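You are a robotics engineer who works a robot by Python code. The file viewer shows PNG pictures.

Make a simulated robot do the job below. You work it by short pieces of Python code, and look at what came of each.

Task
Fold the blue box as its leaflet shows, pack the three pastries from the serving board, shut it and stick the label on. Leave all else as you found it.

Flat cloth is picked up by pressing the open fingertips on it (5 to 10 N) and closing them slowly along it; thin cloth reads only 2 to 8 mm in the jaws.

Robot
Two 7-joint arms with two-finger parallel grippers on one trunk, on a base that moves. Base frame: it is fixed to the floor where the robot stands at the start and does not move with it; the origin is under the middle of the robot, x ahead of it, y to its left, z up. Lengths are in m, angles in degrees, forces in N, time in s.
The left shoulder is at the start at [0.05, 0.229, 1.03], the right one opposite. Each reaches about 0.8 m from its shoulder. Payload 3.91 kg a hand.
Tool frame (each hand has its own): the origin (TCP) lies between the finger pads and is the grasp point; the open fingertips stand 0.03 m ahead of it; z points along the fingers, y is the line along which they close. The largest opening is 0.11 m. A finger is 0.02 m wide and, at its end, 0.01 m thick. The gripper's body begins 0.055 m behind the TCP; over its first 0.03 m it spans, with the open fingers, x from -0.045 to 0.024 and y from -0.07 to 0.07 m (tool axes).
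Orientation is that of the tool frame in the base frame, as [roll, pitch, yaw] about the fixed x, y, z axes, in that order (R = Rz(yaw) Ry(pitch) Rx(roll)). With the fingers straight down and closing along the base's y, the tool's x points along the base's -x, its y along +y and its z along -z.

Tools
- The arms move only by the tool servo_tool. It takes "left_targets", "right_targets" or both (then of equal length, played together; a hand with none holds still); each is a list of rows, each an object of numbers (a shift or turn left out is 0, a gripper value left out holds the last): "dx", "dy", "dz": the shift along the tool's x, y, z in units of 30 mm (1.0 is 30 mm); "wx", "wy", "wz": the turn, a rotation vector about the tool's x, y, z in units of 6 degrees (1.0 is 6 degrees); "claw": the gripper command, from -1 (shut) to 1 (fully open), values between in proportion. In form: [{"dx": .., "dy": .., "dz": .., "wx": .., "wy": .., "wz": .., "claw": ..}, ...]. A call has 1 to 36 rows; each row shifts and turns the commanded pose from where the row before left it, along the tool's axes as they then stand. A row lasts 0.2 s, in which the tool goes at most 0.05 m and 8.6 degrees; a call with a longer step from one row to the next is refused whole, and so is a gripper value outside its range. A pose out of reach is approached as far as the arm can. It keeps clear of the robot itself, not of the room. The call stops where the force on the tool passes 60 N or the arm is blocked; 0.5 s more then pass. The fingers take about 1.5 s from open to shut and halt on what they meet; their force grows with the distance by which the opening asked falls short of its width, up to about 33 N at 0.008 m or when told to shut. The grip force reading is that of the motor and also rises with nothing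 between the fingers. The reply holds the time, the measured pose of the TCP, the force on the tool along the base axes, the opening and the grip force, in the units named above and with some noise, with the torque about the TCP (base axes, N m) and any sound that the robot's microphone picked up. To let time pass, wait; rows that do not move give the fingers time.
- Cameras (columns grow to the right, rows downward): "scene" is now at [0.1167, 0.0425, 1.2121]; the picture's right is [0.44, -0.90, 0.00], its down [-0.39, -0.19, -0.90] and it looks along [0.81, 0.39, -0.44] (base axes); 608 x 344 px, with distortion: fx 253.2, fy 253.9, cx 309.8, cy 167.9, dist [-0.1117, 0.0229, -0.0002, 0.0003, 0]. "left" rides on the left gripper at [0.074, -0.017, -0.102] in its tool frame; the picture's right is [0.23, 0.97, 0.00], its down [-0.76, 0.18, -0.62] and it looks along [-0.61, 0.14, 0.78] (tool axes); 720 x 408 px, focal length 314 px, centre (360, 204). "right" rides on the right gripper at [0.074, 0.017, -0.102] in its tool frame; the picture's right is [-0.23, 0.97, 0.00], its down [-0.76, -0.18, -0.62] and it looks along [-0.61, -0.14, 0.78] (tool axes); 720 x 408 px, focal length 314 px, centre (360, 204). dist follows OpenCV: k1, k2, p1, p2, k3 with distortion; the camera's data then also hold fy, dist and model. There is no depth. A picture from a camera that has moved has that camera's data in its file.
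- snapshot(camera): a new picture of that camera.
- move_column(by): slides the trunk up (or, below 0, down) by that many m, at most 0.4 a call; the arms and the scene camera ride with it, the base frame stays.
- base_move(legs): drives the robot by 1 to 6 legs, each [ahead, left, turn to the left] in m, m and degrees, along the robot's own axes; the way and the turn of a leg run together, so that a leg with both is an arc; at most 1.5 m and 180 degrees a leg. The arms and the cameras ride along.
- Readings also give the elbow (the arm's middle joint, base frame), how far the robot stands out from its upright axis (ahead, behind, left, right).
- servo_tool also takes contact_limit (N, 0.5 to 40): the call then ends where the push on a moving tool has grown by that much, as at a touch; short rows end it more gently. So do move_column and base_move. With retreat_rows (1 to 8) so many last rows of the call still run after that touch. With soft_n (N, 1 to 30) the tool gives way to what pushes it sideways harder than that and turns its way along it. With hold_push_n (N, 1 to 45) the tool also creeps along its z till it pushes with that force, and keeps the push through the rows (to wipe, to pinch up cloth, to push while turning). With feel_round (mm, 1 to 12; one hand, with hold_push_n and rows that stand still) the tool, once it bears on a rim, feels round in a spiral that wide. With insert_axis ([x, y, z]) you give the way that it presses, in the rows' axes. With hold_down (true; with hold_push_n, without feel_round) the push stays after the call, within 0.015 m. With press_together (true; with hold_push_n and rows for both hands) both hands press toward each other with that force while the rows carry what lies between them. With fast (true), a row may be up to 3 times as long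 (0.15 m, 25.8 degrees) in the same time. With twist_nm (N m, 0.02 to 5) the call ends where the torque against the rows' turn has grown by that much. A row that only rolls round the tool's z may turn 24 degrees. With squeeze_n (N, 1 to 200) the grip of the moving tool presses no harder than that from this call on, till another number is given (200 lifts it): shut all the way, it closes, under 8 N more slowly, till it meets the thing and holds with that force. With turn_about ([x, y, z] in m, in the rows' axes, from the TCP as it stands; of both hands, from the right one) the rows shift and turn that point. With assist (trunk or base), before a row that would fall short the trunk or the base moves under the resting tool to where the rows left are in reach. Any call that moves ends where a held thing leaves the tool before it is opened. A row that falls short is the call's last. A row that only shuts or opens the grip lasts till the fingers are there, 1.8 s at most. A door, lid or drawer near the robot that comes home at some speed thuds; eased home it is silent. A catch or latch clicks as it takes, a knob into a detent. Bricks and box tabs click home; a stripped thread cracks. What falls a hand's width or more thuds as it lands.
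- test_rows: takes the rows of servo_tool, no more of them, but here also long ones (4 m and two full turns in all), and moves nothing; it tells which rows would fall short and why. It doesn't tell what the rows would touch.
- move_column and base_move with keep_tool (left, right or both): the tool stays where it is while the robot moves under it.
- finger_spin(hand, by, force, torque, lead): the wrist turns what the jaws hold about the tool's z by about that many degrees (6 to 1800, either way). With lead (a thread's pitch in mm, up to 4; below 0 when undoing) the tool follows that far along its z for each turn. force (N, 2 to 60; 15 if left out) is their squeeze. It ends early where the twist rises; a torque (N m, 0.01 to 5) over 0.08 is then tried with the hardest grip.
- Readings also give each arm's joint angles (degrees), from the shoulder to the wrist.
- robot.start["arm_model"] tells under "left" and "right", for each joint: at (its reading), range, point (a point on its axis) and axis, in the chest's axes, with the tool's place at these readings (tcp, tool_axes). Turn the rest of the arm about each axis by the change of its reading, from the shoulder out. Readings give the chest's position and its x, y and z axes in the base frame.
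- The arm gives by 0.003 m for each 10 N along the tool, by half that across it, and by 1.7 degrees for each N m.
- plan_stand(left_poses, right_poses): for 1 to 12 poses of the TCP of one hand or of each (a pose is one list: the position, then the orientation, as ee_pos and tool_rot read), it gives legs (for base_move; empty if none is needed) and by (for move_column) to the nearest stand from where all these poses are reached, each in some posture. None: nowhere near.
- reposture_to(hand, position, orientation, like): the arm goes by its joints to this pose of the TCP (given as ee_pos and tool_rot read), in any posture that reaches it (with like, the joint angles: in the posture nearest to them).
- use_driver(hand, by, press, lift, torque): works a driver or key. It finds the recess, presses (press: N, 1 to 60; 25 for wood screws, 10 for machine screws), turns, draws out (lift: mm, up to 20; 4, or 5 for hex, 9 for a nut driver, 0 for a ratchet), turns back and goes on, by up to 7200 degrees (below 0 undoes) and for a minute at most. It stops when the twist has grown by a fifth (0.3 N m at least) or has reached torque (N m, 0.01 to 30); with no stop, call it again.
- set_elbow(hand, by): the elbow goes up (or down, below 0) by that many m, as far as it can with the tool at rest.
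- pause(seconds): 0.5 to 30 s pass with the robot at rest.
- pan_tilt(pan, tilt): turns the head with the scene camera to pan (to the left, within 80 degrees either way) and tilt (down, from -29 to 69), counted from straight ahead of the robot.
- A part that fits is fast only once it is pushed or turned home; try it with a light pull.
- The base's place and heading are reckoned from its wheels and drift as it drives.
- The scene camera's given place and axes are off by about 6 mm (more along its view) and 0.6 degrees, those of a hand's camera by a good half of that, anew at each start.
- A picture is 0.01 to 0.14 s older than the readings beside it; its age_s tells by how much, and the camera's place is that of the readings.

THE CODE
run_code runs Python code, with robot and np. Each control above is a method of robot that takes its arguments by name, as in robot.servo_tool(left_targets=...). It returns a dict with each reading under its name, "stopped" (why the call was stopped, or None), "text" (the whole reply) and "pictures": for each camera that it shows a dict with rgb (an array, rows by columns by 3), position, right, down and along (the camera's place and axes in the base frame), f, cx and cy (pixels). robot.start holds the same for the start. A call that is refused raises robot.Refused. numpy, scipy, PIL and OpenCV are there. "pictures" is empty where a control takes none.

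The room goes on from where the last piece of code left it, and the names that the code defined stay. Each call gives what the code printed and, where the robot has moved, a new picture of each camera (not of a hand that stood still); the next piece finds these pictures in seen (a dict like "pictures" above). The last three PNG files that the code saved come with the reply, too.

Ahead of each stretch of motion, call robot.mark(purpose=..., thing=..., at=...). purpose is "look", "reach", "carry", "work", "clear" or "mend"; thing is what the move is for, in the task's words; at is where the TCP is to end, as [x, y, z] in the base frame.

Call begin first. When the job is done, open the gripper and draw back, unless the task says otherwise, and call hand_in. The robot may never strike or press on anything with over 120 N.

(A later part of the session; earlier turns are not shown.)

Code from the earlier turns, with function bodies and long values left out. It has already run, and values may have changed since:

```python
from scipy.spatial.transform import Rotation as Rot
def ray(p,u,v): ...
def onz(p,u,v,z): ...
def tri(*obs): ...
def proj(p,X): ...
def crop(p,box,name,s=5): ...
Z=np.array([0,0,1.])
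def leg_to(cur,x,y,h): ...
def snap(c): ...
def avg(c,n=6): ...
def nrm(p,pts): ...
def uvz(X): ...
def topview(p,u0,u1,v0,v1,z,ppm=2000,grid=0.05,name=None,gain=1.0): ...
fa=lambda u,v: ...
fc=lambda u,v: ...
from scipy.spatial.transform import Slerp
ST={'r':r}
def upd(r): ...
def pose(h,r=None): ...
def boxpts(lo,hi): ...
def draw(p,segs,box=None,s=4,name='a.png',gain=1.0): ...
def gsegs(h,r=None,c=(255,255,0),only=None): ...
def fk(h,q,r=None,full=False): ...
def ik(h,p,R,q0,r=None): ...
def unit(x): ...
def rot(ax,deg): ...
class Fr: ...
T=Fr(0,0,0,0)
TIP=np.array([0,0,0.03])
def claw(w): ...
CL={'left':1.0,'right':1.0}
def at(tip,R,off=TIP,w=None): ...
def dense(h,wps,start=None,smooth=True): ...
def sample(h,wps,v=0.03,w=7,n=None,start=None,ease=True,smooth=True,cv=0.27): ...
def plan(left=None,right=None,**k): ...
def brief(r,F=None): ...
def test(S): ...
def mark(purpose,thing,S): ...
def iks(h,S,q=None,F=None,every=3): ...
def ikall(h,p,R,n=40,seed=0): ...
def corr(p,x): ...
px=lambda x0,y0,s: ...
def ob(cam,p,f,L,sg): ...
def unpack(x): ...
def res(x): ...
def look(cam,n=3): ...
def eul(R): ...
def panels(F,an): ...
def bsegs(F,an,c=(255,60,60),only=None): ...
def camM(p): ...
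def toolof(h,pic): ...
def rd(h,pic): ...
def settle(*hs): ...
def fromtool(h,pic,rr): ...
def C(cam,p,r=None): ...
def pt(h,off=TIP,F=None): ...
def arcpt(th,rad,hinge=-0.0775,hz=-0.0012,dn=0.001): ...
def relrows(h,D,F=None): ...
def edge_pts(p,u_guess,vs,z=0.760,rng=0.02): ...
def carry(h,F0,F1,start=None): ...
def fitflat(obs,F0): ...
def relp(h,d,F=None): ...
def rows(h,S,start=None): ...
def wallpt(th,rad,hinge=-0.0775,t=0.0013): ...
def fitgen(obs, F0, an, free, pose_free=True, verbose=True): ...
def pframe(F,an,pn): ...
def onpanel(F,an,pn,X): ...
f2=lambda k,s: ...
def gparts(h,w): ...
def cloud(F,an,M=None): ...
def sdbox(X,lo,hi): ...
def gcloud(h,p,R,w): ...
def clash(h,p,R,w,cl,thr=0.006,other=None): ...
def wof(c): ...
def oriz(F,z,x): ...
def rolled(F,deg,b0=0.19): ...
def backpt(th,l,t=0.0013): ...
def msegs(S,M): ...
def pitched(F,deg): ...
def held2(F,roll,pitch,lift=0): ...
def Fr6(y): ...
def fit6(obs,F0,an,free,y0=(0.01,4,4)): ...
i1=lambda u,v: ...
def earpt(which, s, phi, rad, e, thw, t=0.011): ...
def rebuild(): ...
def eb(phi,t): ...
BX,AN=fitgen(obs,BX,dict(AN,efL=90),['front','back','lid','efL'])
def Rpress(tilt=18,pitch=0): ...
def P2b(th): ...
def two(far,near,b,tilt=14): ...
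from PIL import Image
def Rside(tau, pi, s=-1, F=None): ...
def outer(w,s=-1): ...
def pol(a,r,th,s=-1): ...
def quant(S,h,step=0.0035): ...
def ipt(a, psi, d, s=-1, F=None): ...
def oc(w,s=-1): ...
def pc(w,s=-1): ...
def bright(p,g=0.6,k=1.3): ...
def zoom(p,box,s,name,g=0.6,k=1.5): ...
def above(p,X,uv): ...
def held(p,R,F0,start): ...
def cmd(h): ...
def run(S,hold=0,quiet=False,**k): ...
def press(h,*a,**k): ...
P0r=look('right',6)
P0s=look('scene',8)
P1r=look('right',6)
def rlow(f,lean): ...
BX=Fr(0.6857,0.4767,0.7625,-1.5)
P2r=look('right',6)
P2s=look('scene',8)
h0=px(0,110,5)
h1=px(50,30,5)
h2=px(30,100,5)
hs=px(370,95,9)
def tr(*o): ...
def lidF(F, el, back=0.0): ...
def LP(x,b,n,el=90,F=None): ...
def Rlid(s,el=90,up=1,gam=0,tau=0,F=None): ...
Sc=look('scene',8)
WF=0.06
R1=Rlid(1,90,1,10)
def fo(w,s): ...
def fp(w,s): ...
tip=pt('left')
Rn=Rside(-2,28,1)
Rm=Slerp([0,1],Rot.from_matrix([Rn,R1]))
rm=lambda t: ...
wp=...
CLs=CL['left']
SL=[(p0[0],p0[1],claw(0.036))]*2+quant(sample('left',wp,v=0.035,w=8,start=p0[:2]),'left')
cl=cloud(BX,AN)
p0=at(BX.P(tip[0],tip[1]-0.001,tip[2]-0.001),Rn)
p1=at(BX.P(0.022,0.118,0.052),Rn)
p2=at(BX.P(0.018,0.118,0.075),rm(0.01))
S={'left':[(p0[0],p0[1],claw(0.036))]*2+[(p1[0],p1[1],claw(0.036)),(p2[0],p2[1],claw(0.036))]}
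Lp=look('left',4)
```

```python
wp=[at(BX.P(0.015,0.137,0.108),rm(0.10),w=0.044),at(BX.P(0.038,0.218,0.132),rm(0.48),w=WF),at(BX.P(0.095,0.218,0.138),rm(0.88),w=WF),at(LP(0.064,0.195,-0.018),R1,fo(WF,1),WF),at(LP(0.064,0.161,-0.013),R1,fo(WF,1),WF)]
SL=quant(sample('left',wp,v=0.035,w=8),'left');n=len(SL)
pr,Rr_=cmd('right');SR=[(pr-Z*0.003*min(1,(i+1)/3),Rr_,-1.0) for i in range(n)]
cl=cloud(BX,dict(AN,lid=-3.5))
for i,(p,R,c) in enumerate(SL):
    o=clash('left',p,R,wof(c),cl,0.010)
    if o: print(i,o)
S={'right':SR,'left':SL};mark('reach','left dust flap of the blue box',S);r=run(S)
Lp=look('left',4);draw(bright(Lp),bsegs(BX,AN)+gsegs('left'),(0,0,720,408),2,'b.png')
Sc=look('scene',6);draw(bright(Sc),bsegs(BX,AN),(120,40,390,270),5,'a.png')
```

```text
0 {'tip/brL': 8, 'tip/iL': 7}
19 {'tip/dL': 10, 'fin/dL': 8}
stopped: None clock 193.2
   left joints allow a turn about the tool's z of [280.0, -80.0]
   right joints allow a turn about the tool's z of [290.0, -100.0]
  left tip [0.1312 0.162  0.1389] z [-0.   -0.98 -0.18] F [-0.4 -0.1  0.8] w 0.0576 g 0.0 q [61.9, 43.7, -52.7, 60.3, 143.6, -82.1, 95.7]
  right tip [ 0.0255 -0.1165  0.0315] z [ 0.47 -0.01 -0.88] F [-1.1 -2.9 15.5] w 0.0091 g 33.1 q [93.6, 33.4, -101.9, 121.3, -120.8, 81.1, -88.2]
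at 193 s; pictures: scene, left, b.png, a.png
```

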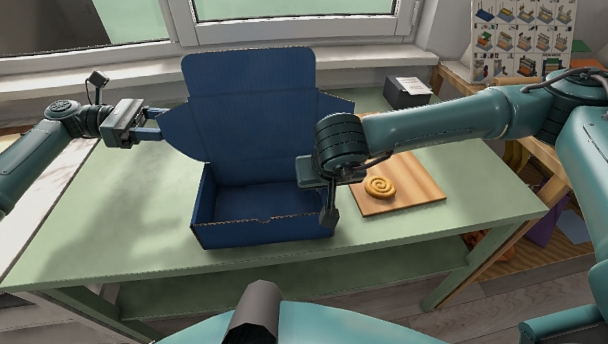

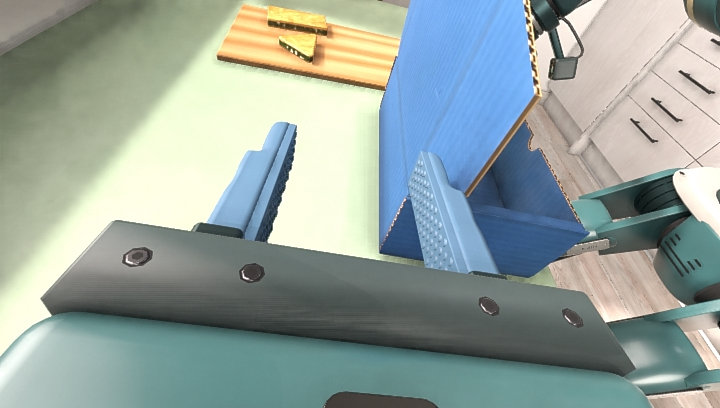

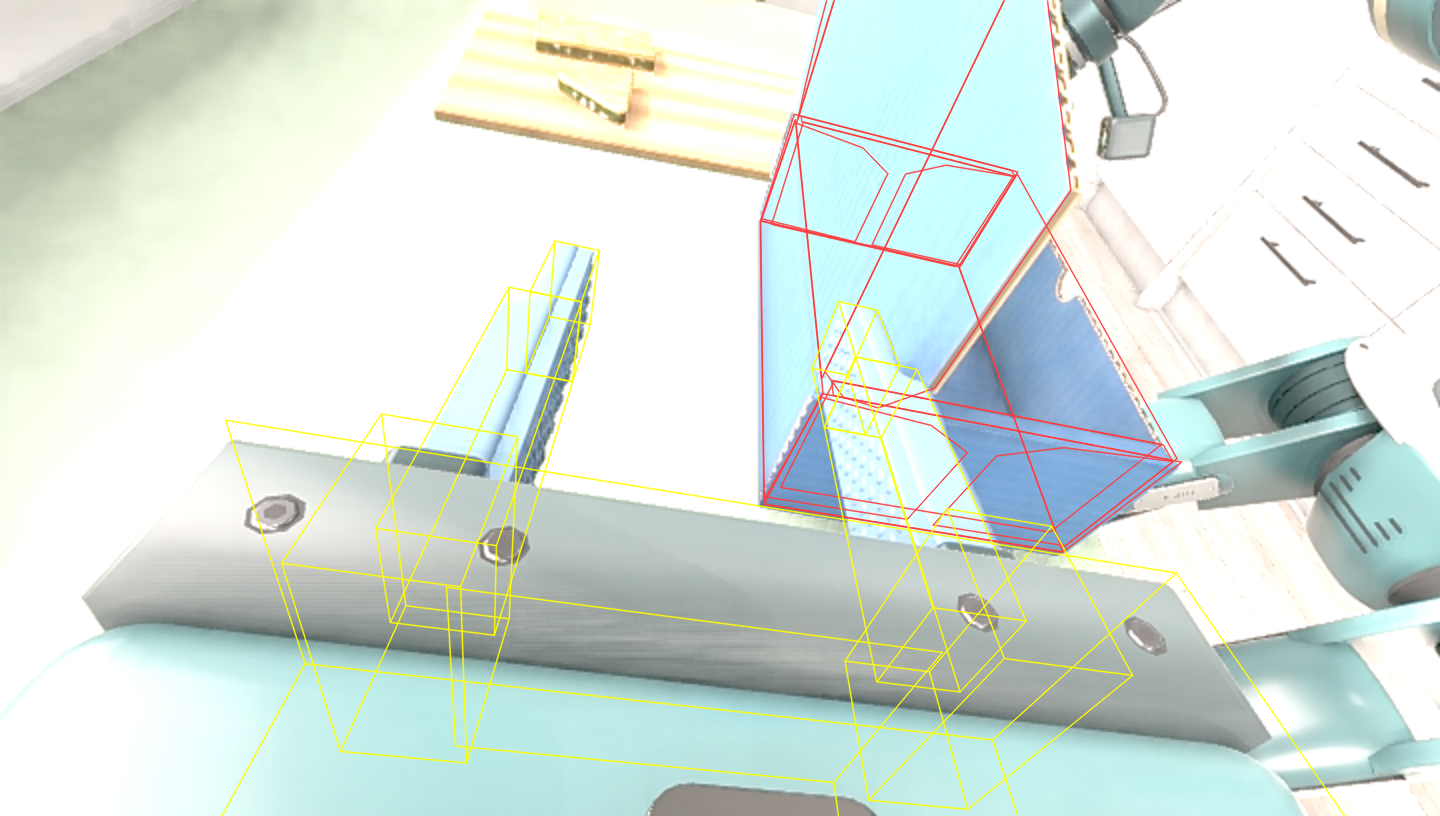

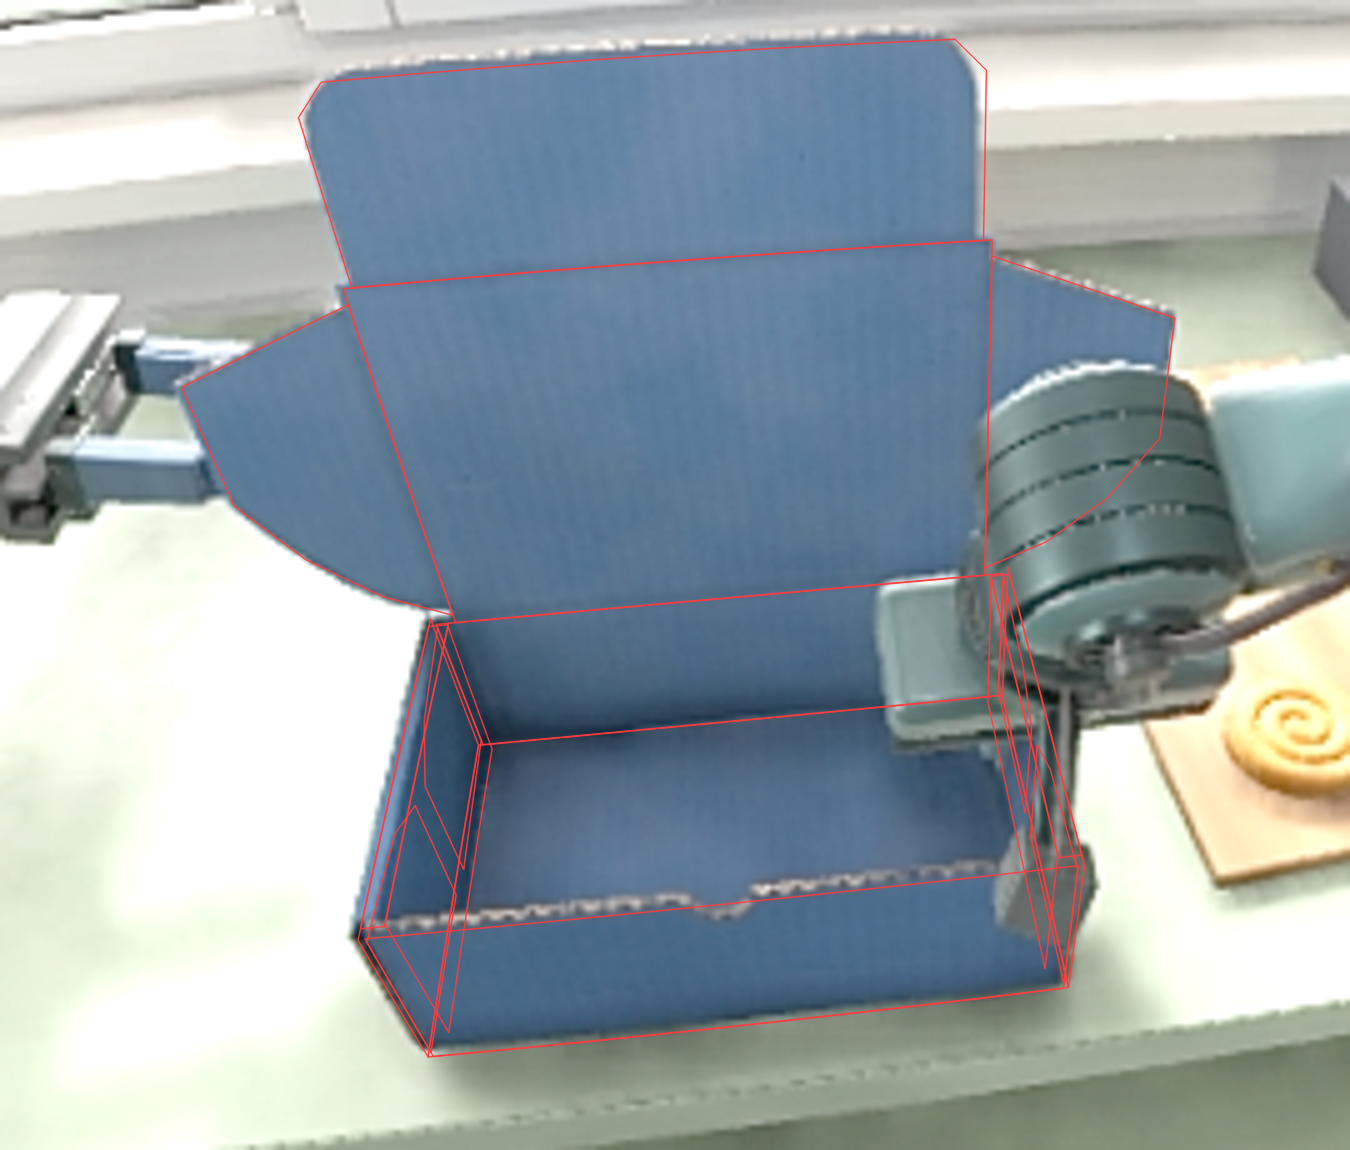

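```python
P3l=Lp
W2=0.072;w0=wof(CL['left'])
wp=[at(LP(0.064,0.158,0.002),R1,fo(w0,1),w0),at(LP(0.064,0.151,0.032),R1,fo(w0,1),w0),at(LP(0.070,0.134,0.051),R1,fo(W2,1),W2),at(LP(0.088,0.104,0.056),R1,fo(W2,1),W2)]
S=plan(left=wp,v=0.015,cv=0.15);S['left']=quant(S['left'],'left');print(len(S['left']))
mark('work','left dust flap of the blue box',S);r=run(S);print(r['right_torque'])
an=dict(AN,dL=100)
Lp=look('left',4);draw(bright(Lp,0.8,1.1),bsegs(BX,an)+gsegs('left'),(0,0,720,408),2,'b.png')
Sc=look('scene',6);draw(bright(Sc),bsegs(BX,an),(120,40,390,270),5,'a.png')
```

```text
9
stopped: None clock 195.3
   left joints allow a turn about the tool's z of [290.0, -80.0]
  left tip [0.0667 0.1047 0.1631] z [ 0.   -0.98 -0.18] F [ 1.1  1.8 -1.3] w 0.0719 g 0.0 q [56.7, 52.6, -52.6, 88.2, 144.6, -65.3, 104.2]
  right tip [ 0.0254 -0.1153  0.0309] z [ 0.47 -0.01 -0.88] F [-0.7  0.7 15.3] w 0.009 g 33.2 q [93.8, 33.7, -101.7, 121.5, -120.5, 80.8, -88.8]
[0.78, 0.01, 0.22]
at 195 s; pictures: scene, left, b.png, a.png
```

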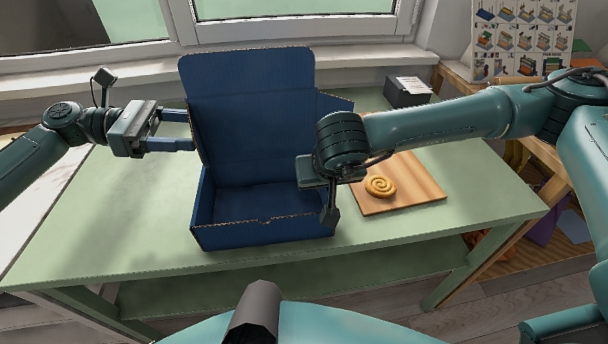

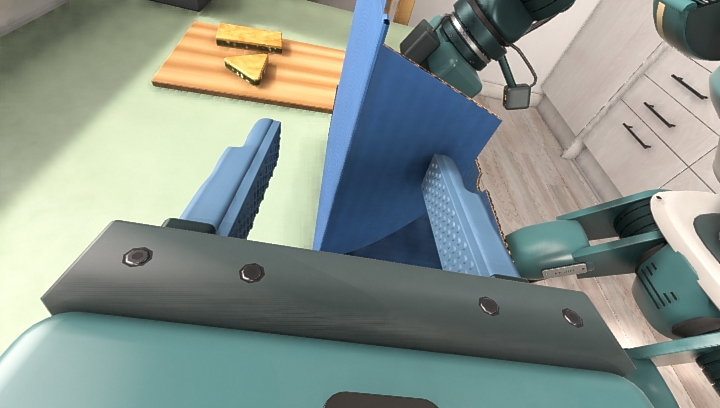

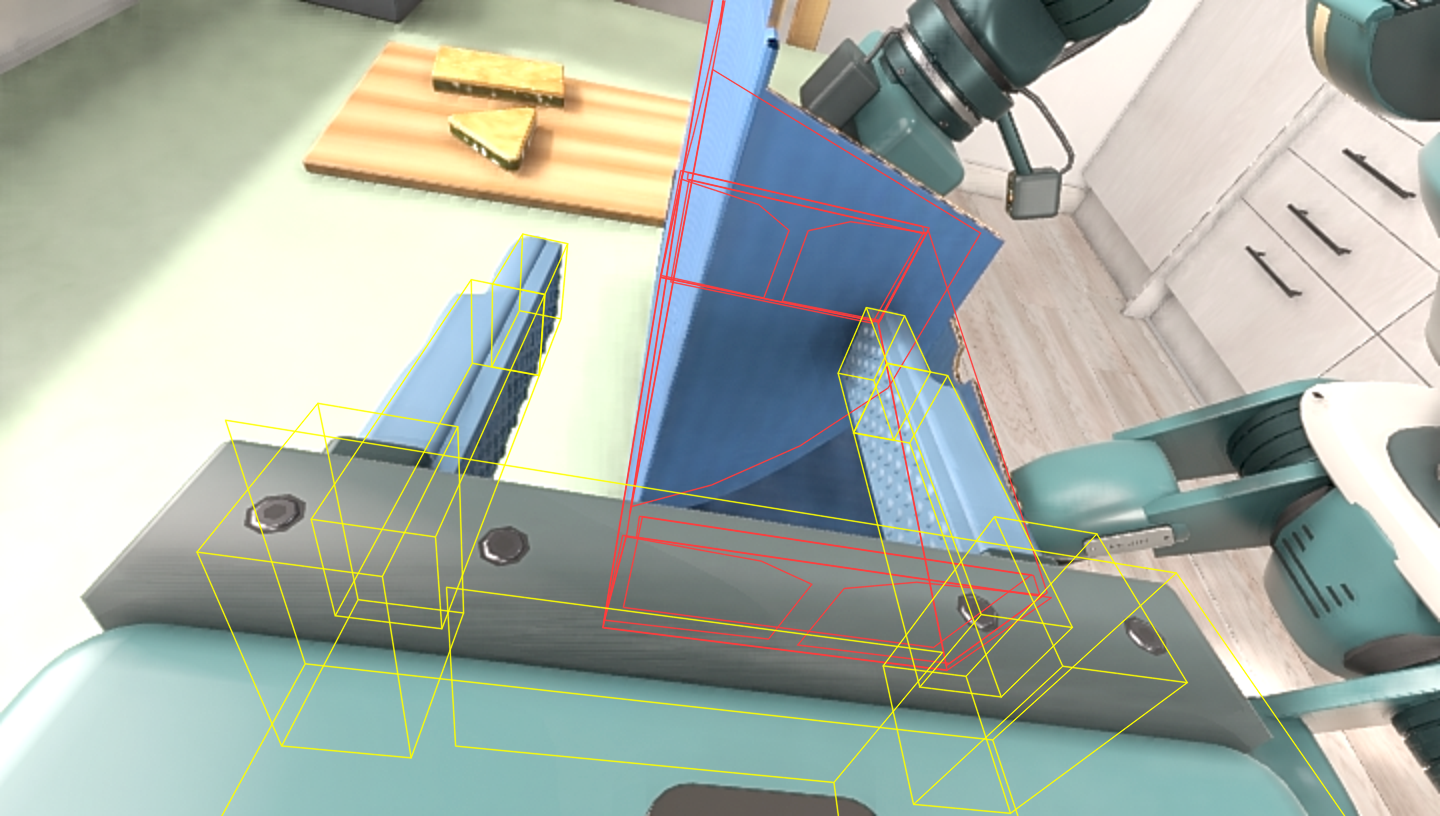

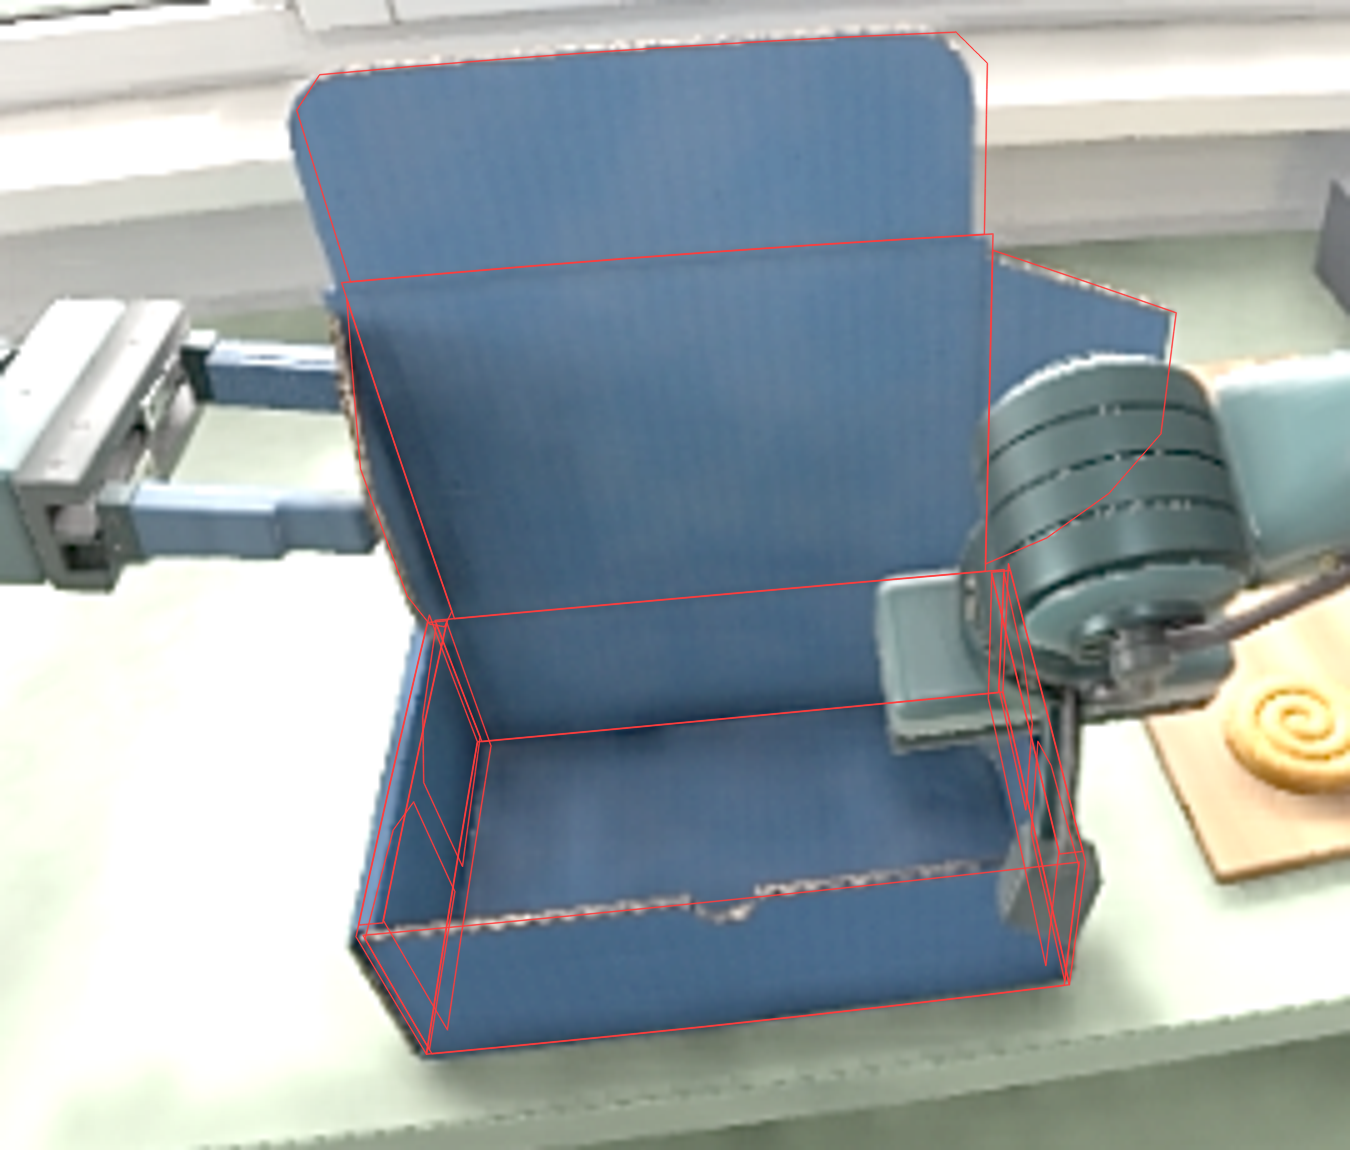

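```python
P4l=Lp
BX=Fr(0.6842,0.478,0.7625,-0.8)
R1=Rlid(1,90,1,10)
wp=[at(LP(0.097,0.086,0.042),R1,fp(0.054,1),0.054),at(LP(0.103,0.071,0.029),R1,fp(0.033,1),0.033),at(LP(0.105,0.0635,0.015),R1,fp(0.016,1),0.016),at(LP(0.105,0.062,0.003),R1,w=0.0)]
S=plan(left=wp,v=0.012,cv=0.15,ease=False);S['left']=quant(S['left'],'left');print([round(wof(s[2]),4) for s in S['left']])
mark('work','left dust flap of the blue box',S);r=run(S,hold=3);print(r['right_torque'],r['left_torque'])
an=dict(AN,dL=175,lid=-1)
Lp=look('left',4);draw(bright(Lp,0.8,1.1),bsegs(BX,an)+gsegs('left'),(0,0,720,408),2,'b.png')
Sc=look('scene',6);draw(bright(Sc),bsegs(BX,an),(120,40,390,270),5,'a.png')
```

```text
[0.064, 0.056, 0.048, 0.04, 0.032, 0.024, 0.016, 0.008, 0.0]
stopped: None clock 197.7
   left_mean force [0.61, 3.61, -0.2]
   right_mean force [-0.64, -1.13, 14.63]
   left joints allow a turn about the tool's z of [300.0, -70.0]
  left tip [0.0743 0.0646 0.1812] z [-0.01 -0.98 -0.17] F [-0.   4.  -0.8] w 0.0082 g 32.6 q [59.9, 48.5, -53.8, 89.8, 141.5, -61.0, 109.3]
  right tip [ 0.0255 -0.1172  0.0309] z [ 0.47 -0.01 -0.88] F [-1.2 -1.  13.6] w 0.009 g 33.2 q [93.8, 33.7, -101.7, 121.5, -120.6, 80.9, -88.6]
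[0.81, -0.01, 0.14] [0.0, 0.02, -0.31]
at 198 s; pictures: scene, left, b.png, a.png
```

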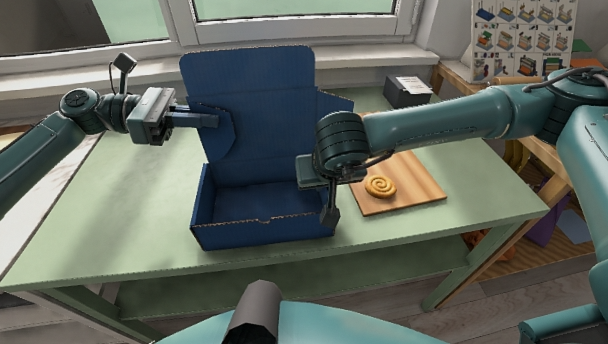

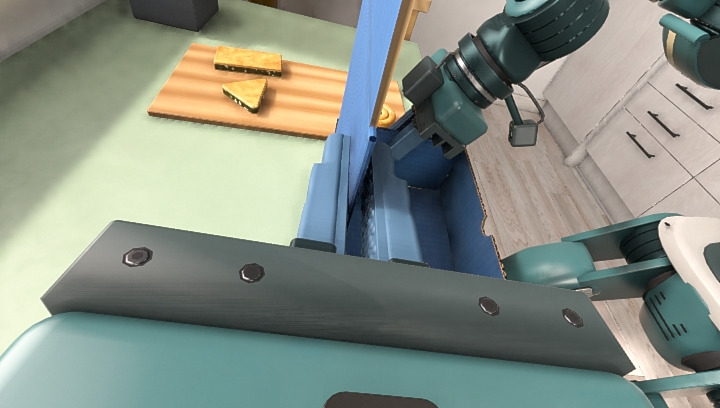

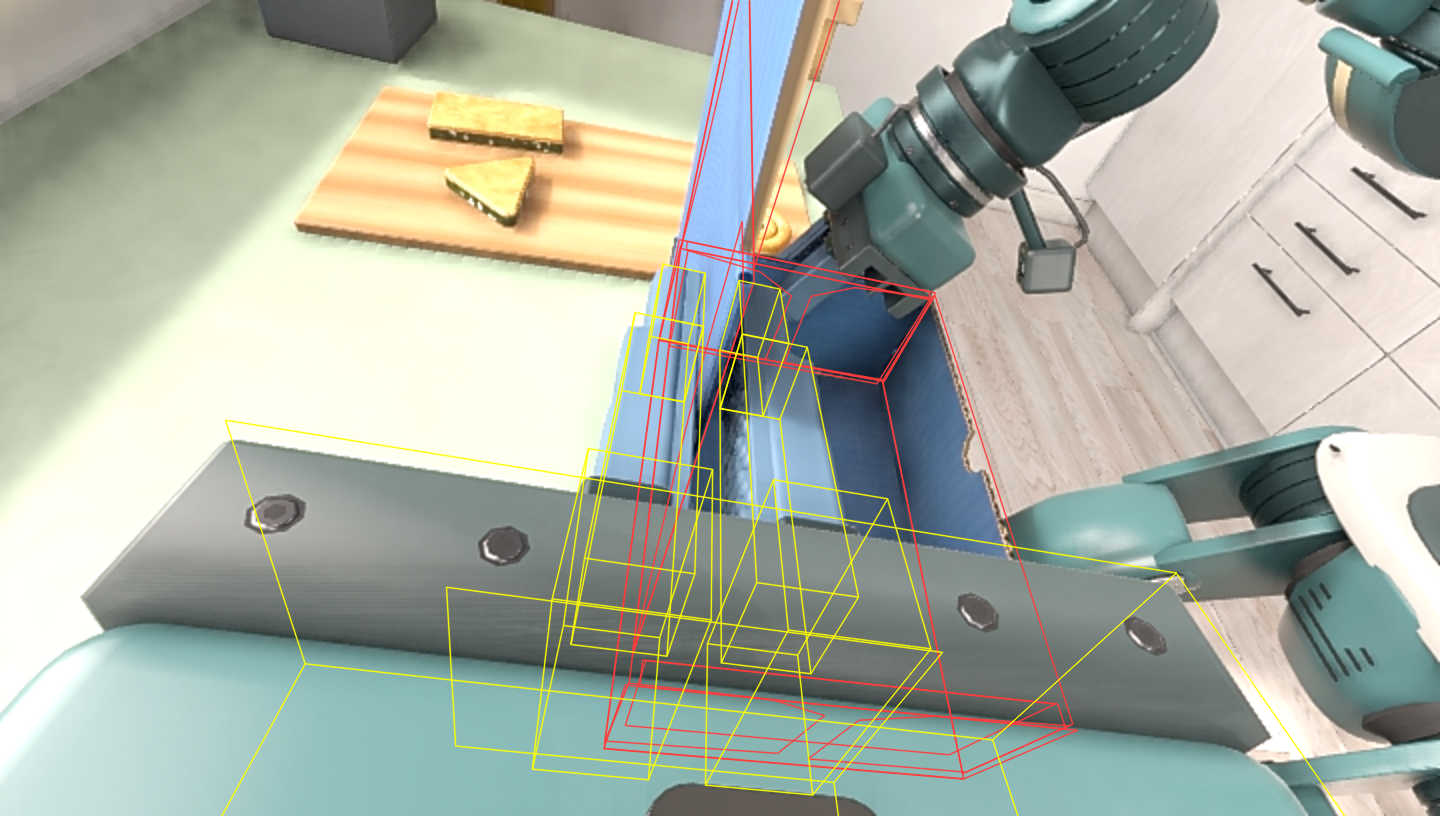

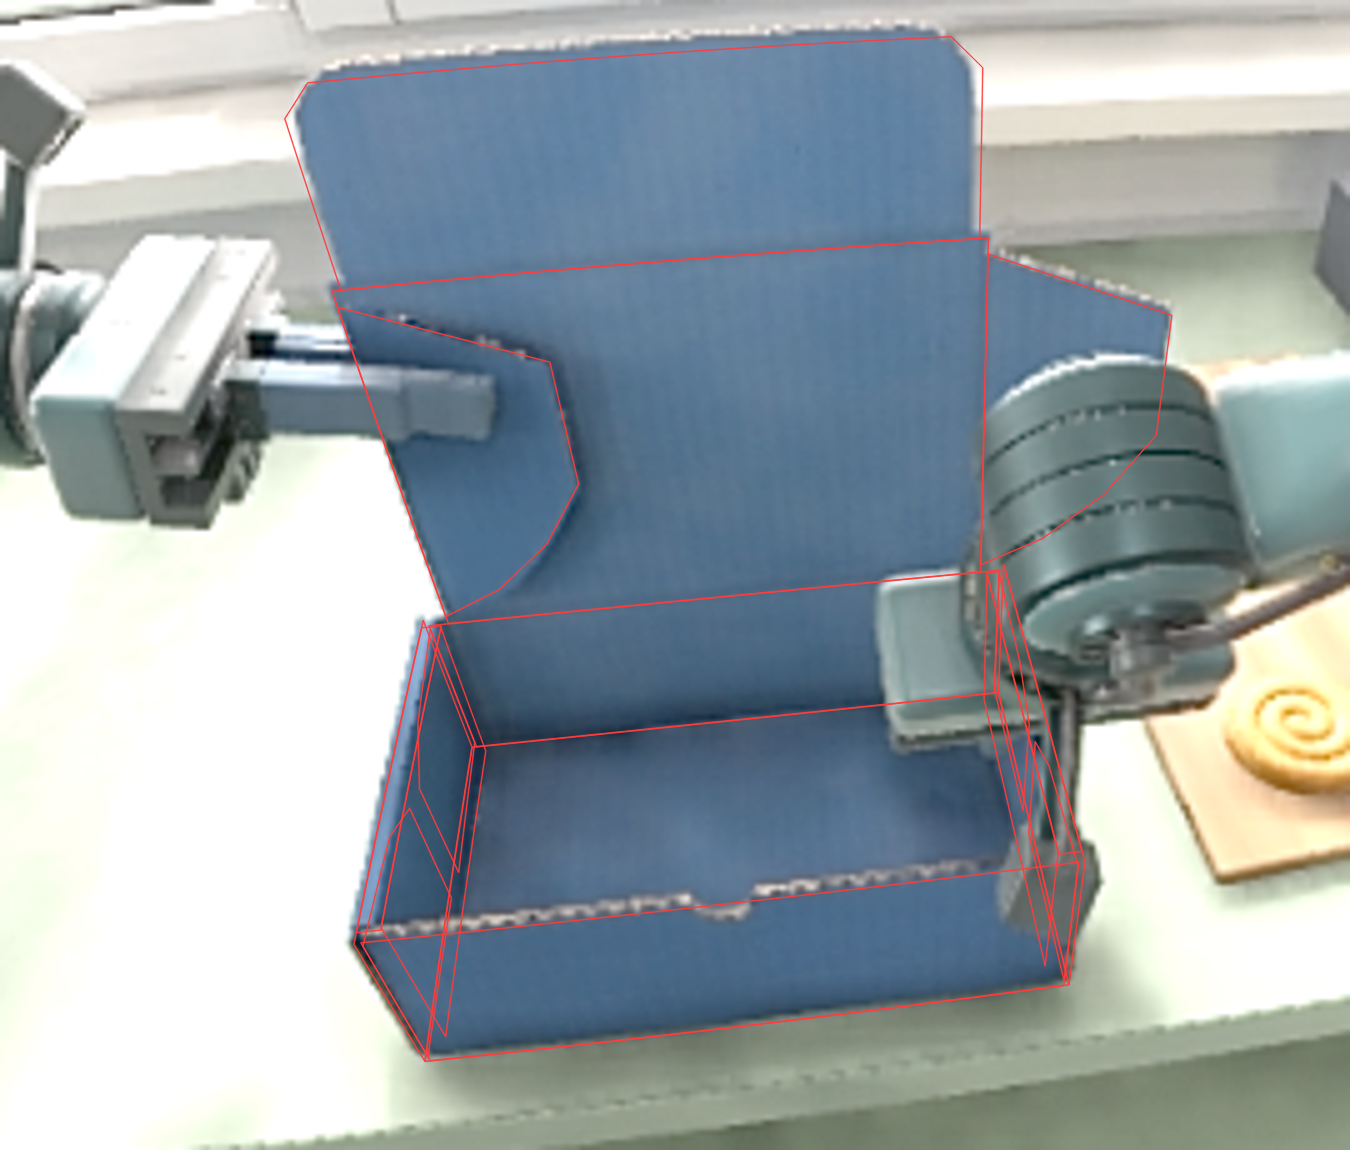

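```python
P5l=look('left',8);AN.update(dL=173,lid=-2)
zoom(P5l,(135,30,305,145),9,'a.png',1,1)
o1=topview(P5l,0.82,1.02,0.08,0.32,0.7815,3000,0.02);o2=topview(P4l,0.82,1.02,0.08,0.32,0.7815,3000,0.02)
Image.fromarray(np.hstack([o1,o2])).save('b.png')
zoom(P2s,(345,160,455,222),12,'c.png',1,1)
```

```text
at 198 s; pictures: a.png, b.png, c.png
```

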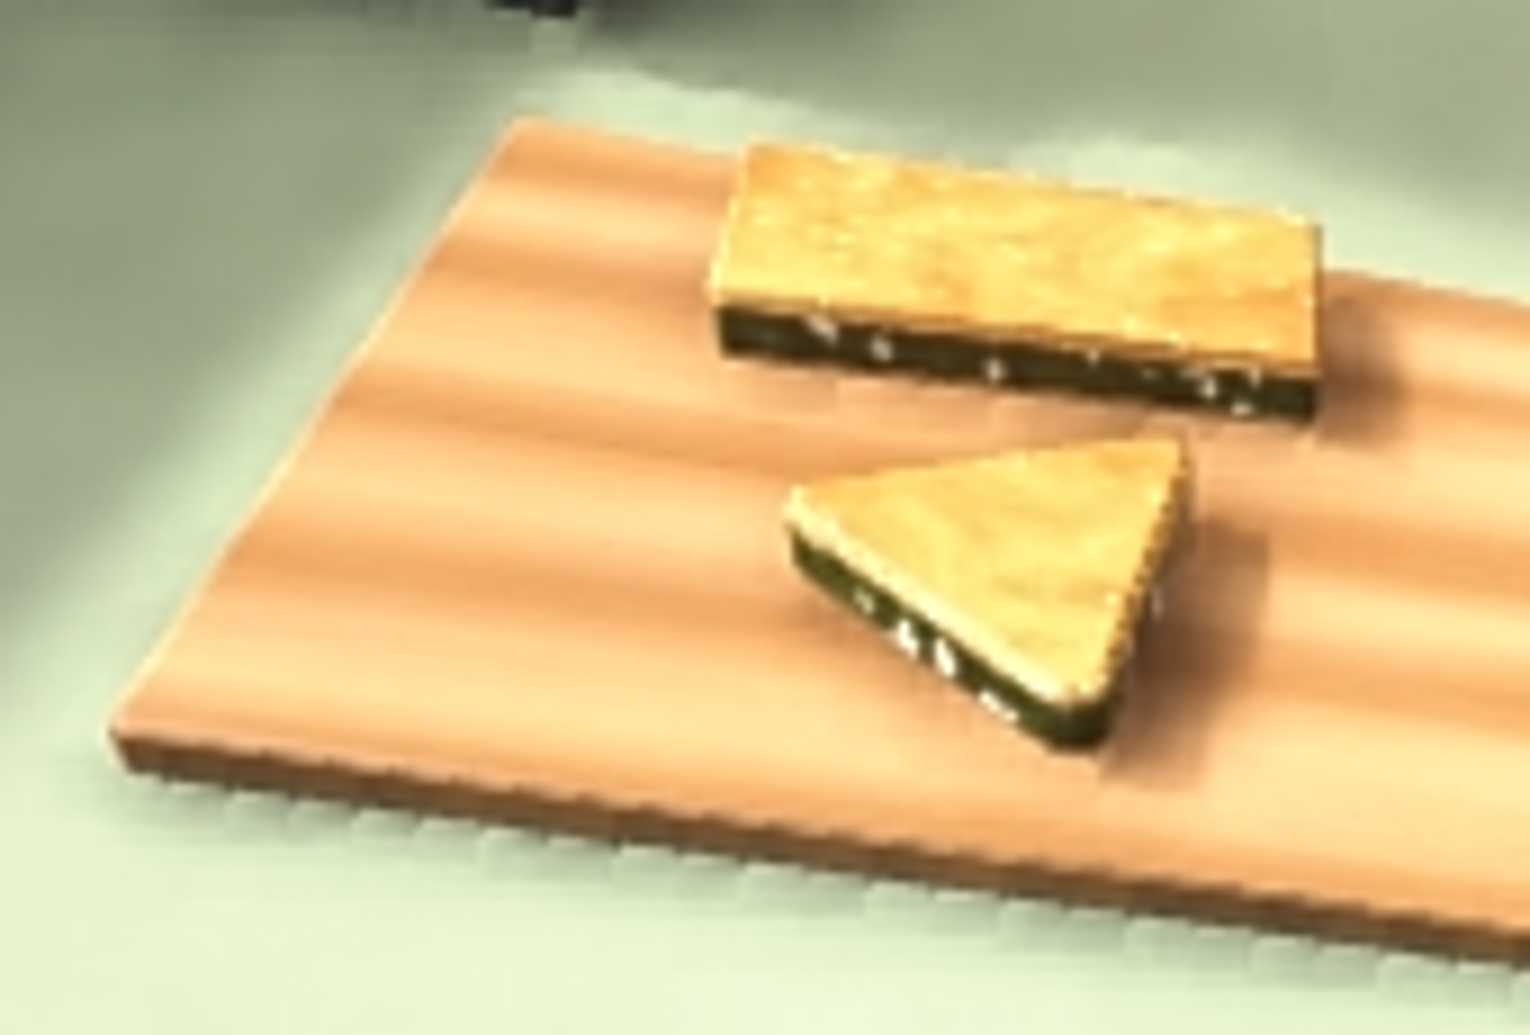

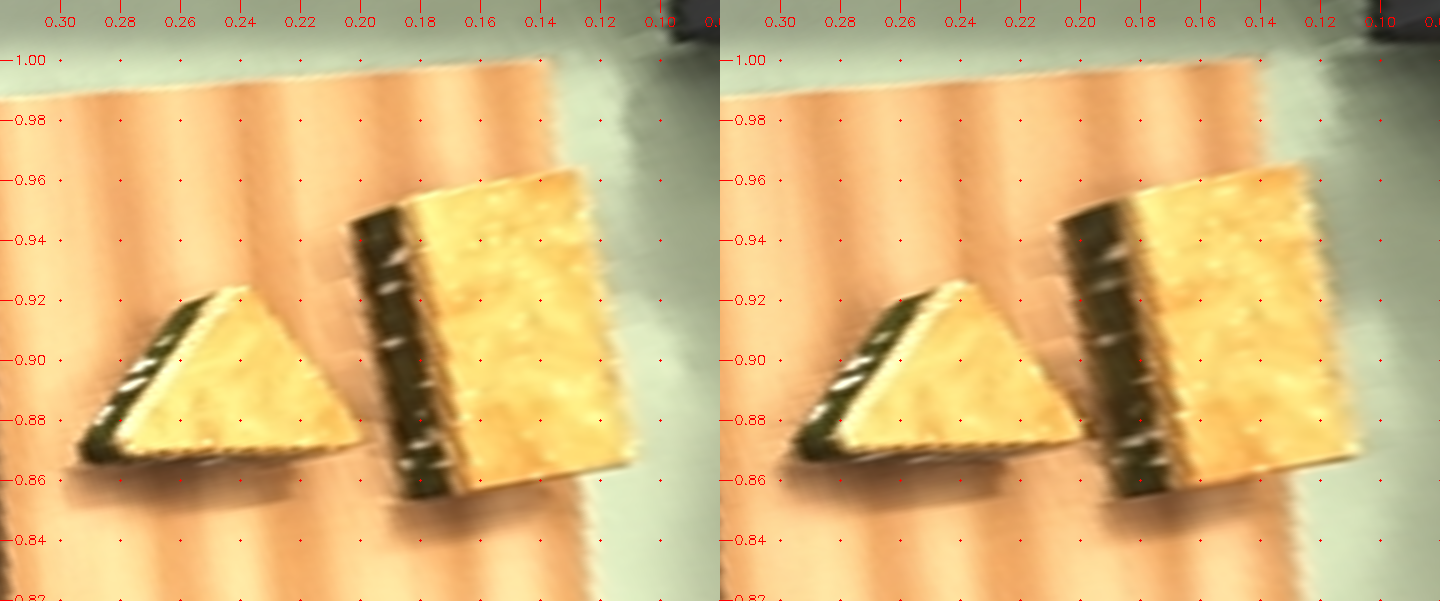

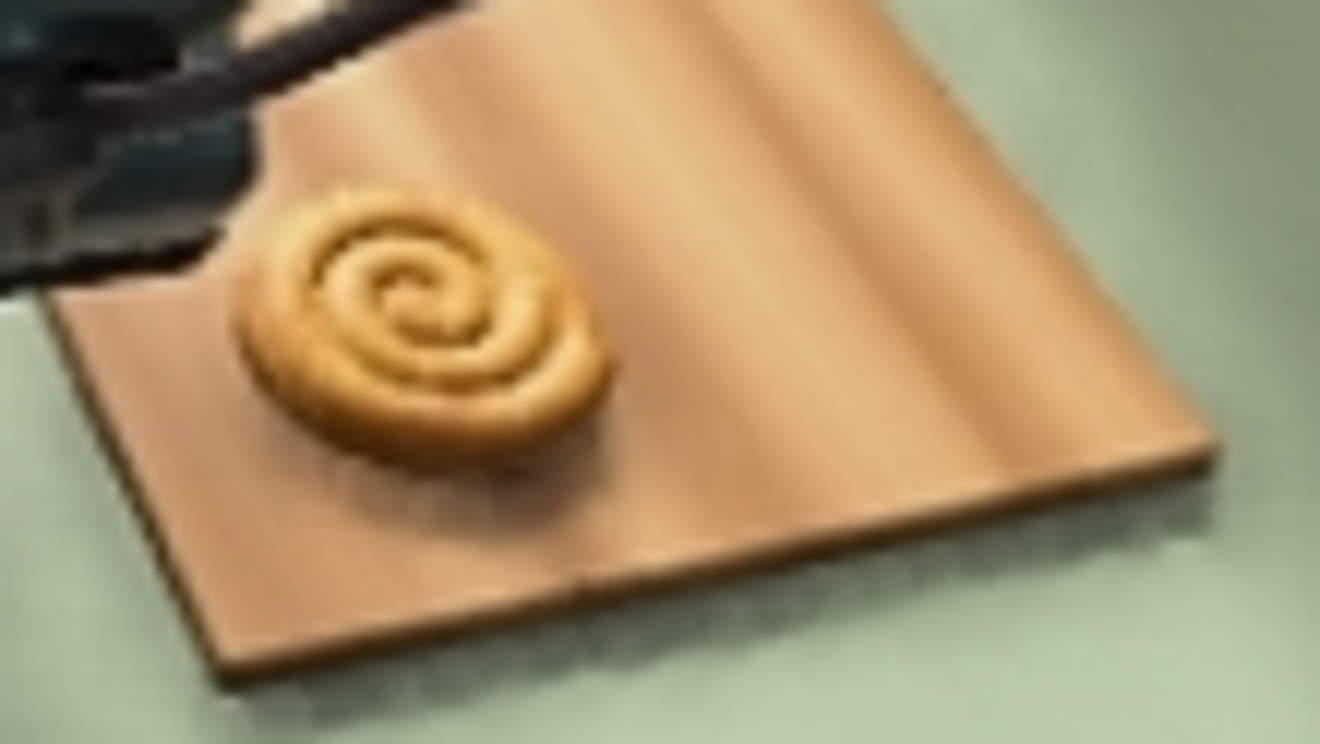

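```python
h5=px(135,30,9);hs2=px(345,160,12)
print('far-left top',tr((P5l,h5,(110,733)),(P0r,h0,(1280,667))),'bottom',tr((P5l,h5,(128,772)),(P0r,h0,(1280,650))))
print('near-left top',tr((P2s,hs2,(220,668)),(P0s,hs,(628,925))),'near-right',tr((P2s,hs2,(1218,440)),(P0s,hs,(1240,778))))
print('slab NL',tr((P5l,h5,(1315,355)),(P1r,h1,(820,912)),(P2r,h2,(905,775)),(P0s,hs,(622,315))))
print('slab NR',tr((P5l,h5,(1320,222)),(P1r,h1,(633,973)),(P2r,h2,(713,825)),(P0s,hs,(748,283))))
print('slab FL',tr((P5l,h5,(710,283)),(P1r,h1,(1100,1030)),(P2r,h2,(1205,852))))
print('slab FL bot',tr((P5l,h5,(722,355)),(P1r,h1,(1100,995)),(P2r,h2,(1207,815))))
print('tri NR',tr((P5l,h5,(1187,432)),(P1r,h1,(1013,907)),(P2r,h2,(1113,775)),(P0s,hs,(495,295))))
def TP(u,v,z): return T.P(u,v,z-T.z) if abs(T.z)>0 else T.P(u,v,z)
print(T.z,T.inv(TP(0.7,0.234,0.77)))
def Rtab(yaw,pitch):
    return T.M@rot(Z,yaw)@(BX.M.T@Rside(0,pitch))
tip=pt('right');Rn=Rside(-1,28)
p0=at(BX.P(tip[0],tip[1],tip[2]),Rn)
Rsn=Rtab(0,6)
wp=[at(BX.P(0.018,-0.118,0.068),Rside(0,27),w=0.036),at(BX.P(0.010,-0.135,0.104),Rside(0,23),w=0.045),at(TP(0.692,0.275,0.862),Rtab(0,14),w=0.07),at(TP(0.699,0.236,0.825),Rsn,w=0.084),at(TP(0.700,0.234,0.7725),Rsn,w=0.084)]
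CLs=CL['right'];CL['right']=claw(0.036)
SR=[(p0[0],p0[1],claw(0.036))]*2+quant(sample('right',wp,v=0.03,w=7,start=p0[:2]),'right');CL['right']=CLs
cl=cloud(BX,AN);print(len(SR))
for i,(p,R,c) in enumerate(SR): print(i,T.inv(p+R@TIP).round(3),round(wof(c),3),clash('right',p,R,wof(c),cl,0.014))
test({'right':SR})
```

```text
far-left top (array([0.9956, 0.3142, 0.7683]), array([0.4, 0.4])) bottom (array([0.9942, 0.3151, 0.7631]), array([0.1, 0.1]))
near-left top (array([0.6408, 0.2896, 0.7677]), array([0.2, 0.2])) near-right (array([0.6567, 0.0899, 0.7674]), array([0.1, 0.1]))
slab NL (array([0.8558, 0.1708, 0.7835]), array([3. , 1.8, 1.3, 1.7]))
slab NR (array([0.8638, 0.12  , 0.7849]), array([1.4, 2.2, 0.3, 2.1]))
slab FL (array([0.953 , 0.1865, 0.7823]), array([2. , 0.7, 1.3]))
slab FL bot (array([0.9519, 0.1875, 0.7721]), array([0.5, 0.3, 0.5]))
tri NR (array([0.8703, 0.2082, 0.7846]), array([3.1, 2. , 1.2, 1.7]))
0 [0.7   0.234 0.77 ]
12
0 [0.708 0.36  0.793] 0.036 {'tip/iR': 10, 'fin/brR': 12, 'fin/iR': 11, 'tip/sR': 12, 'fin/sR': 12}
1 [0.708 0.36  0.793] 0.036 {'tip/iR': 10, 'fin/brR': 12, 'fin/iR': 11, 'tip/sR': 12, 'fin/sR': 12}
2 [0.706 0.361 0.805] 0.036 {'tip/iR': 10, 'fin/brR': 12, 'fin/iR': 11, 'tip/sR': 12, 'fin/sR': 12}
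3 [0.701 0.36  0.83 ] 0.036 {'tip/brR': 11, 'tip/iR': 9, 'fin/brR': 12, 'fin/iR': 11, 'tip/sR': 13}
4 [0.694 0.349 0.862] 0.042 {}
5 [0.69  0.329 0.866] 0.052 {}
6 [0.69  0.295 0.864] 0.063 {}
7 [0.694 0.266 0.859] 0.073 {}
8 [0.699 0.241 0.838] 0.08 {}
9 [0.699 0.235 0.812] 0.084 {}
10 [0.7   0.234 0.785] 0.084 {}
11 [0.7   0.234 0.772] 0.084 {'tip/table': 11}
every row is in reach
at 198 s; pictures: scene
```

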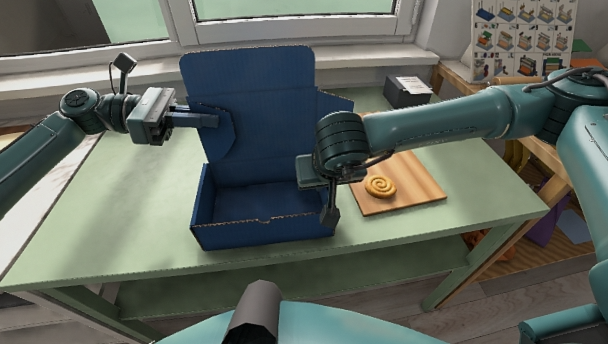

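```python
wp=[at(BX.P(0.018,-0.117,0.068),Rside(0,27),w=0.040),at(BX.P(0.010,-0.126,0.105),Rside(0,23),w=0.05),at(TP(0.692,0.275,0.864),Rtab(0,14),w=0.072),at(TP(0.699,0.236,0.825),Rsn,w=0.084),at(TP(0.700,0.234,0.772),Rsn,w=0.084)]
CLs=CL['right'];CL['right']=claw(0.036)
SR=[(p0[0],p0[1],claw(0.036))]*2+quant(sample('right',wp,v=0.026,w=7,start=p0[:2]),'right');CL['right']=CLs
S={'right':SR};mark('reach','snail pastry',S);r=run(S)
Rp=look('right',3);draw(Rp,gsegs('right'),(0,0,720,408),2,'b.png')
Sc=look('scene',6);draw(bright(Sc),bsegs(BX,AN),(150,40,440,270),5,'a.png');topview(Rp,0.64,0.76,0.17,0.29,0.779,5000,0.02,name='c.png');print(T.inv(pose('right')[0]+pose('right')[1]@TIP))
```

```text
stopped: None clock 201.0
   right joints allow a turn about the tool's z of [290.0, -50.0]
  left tip [0.077  0.0638 0.1816] z [-0.   -0.98 -0.17] F [ 0.4 -0.3  1.7] w 0.0081 g 32.2 q [59.6, 48.6, -53.9, 90.2, 141.2, -60.1, 109.3]
  right tip [ 0.0208 -0.2444  0.0092] z [ 0.1   0.   -0.99] F [ 0.6 -0.6 -0.5] w 0.0838 g 0.0 q [91.7, 52.8, -98.9, 111.4, -96.8, 79.3, -121.8]
[0.7016 0.2333 0.7717]
at 201 s; pictures: scene, right, b.png, a.png, c.png
```

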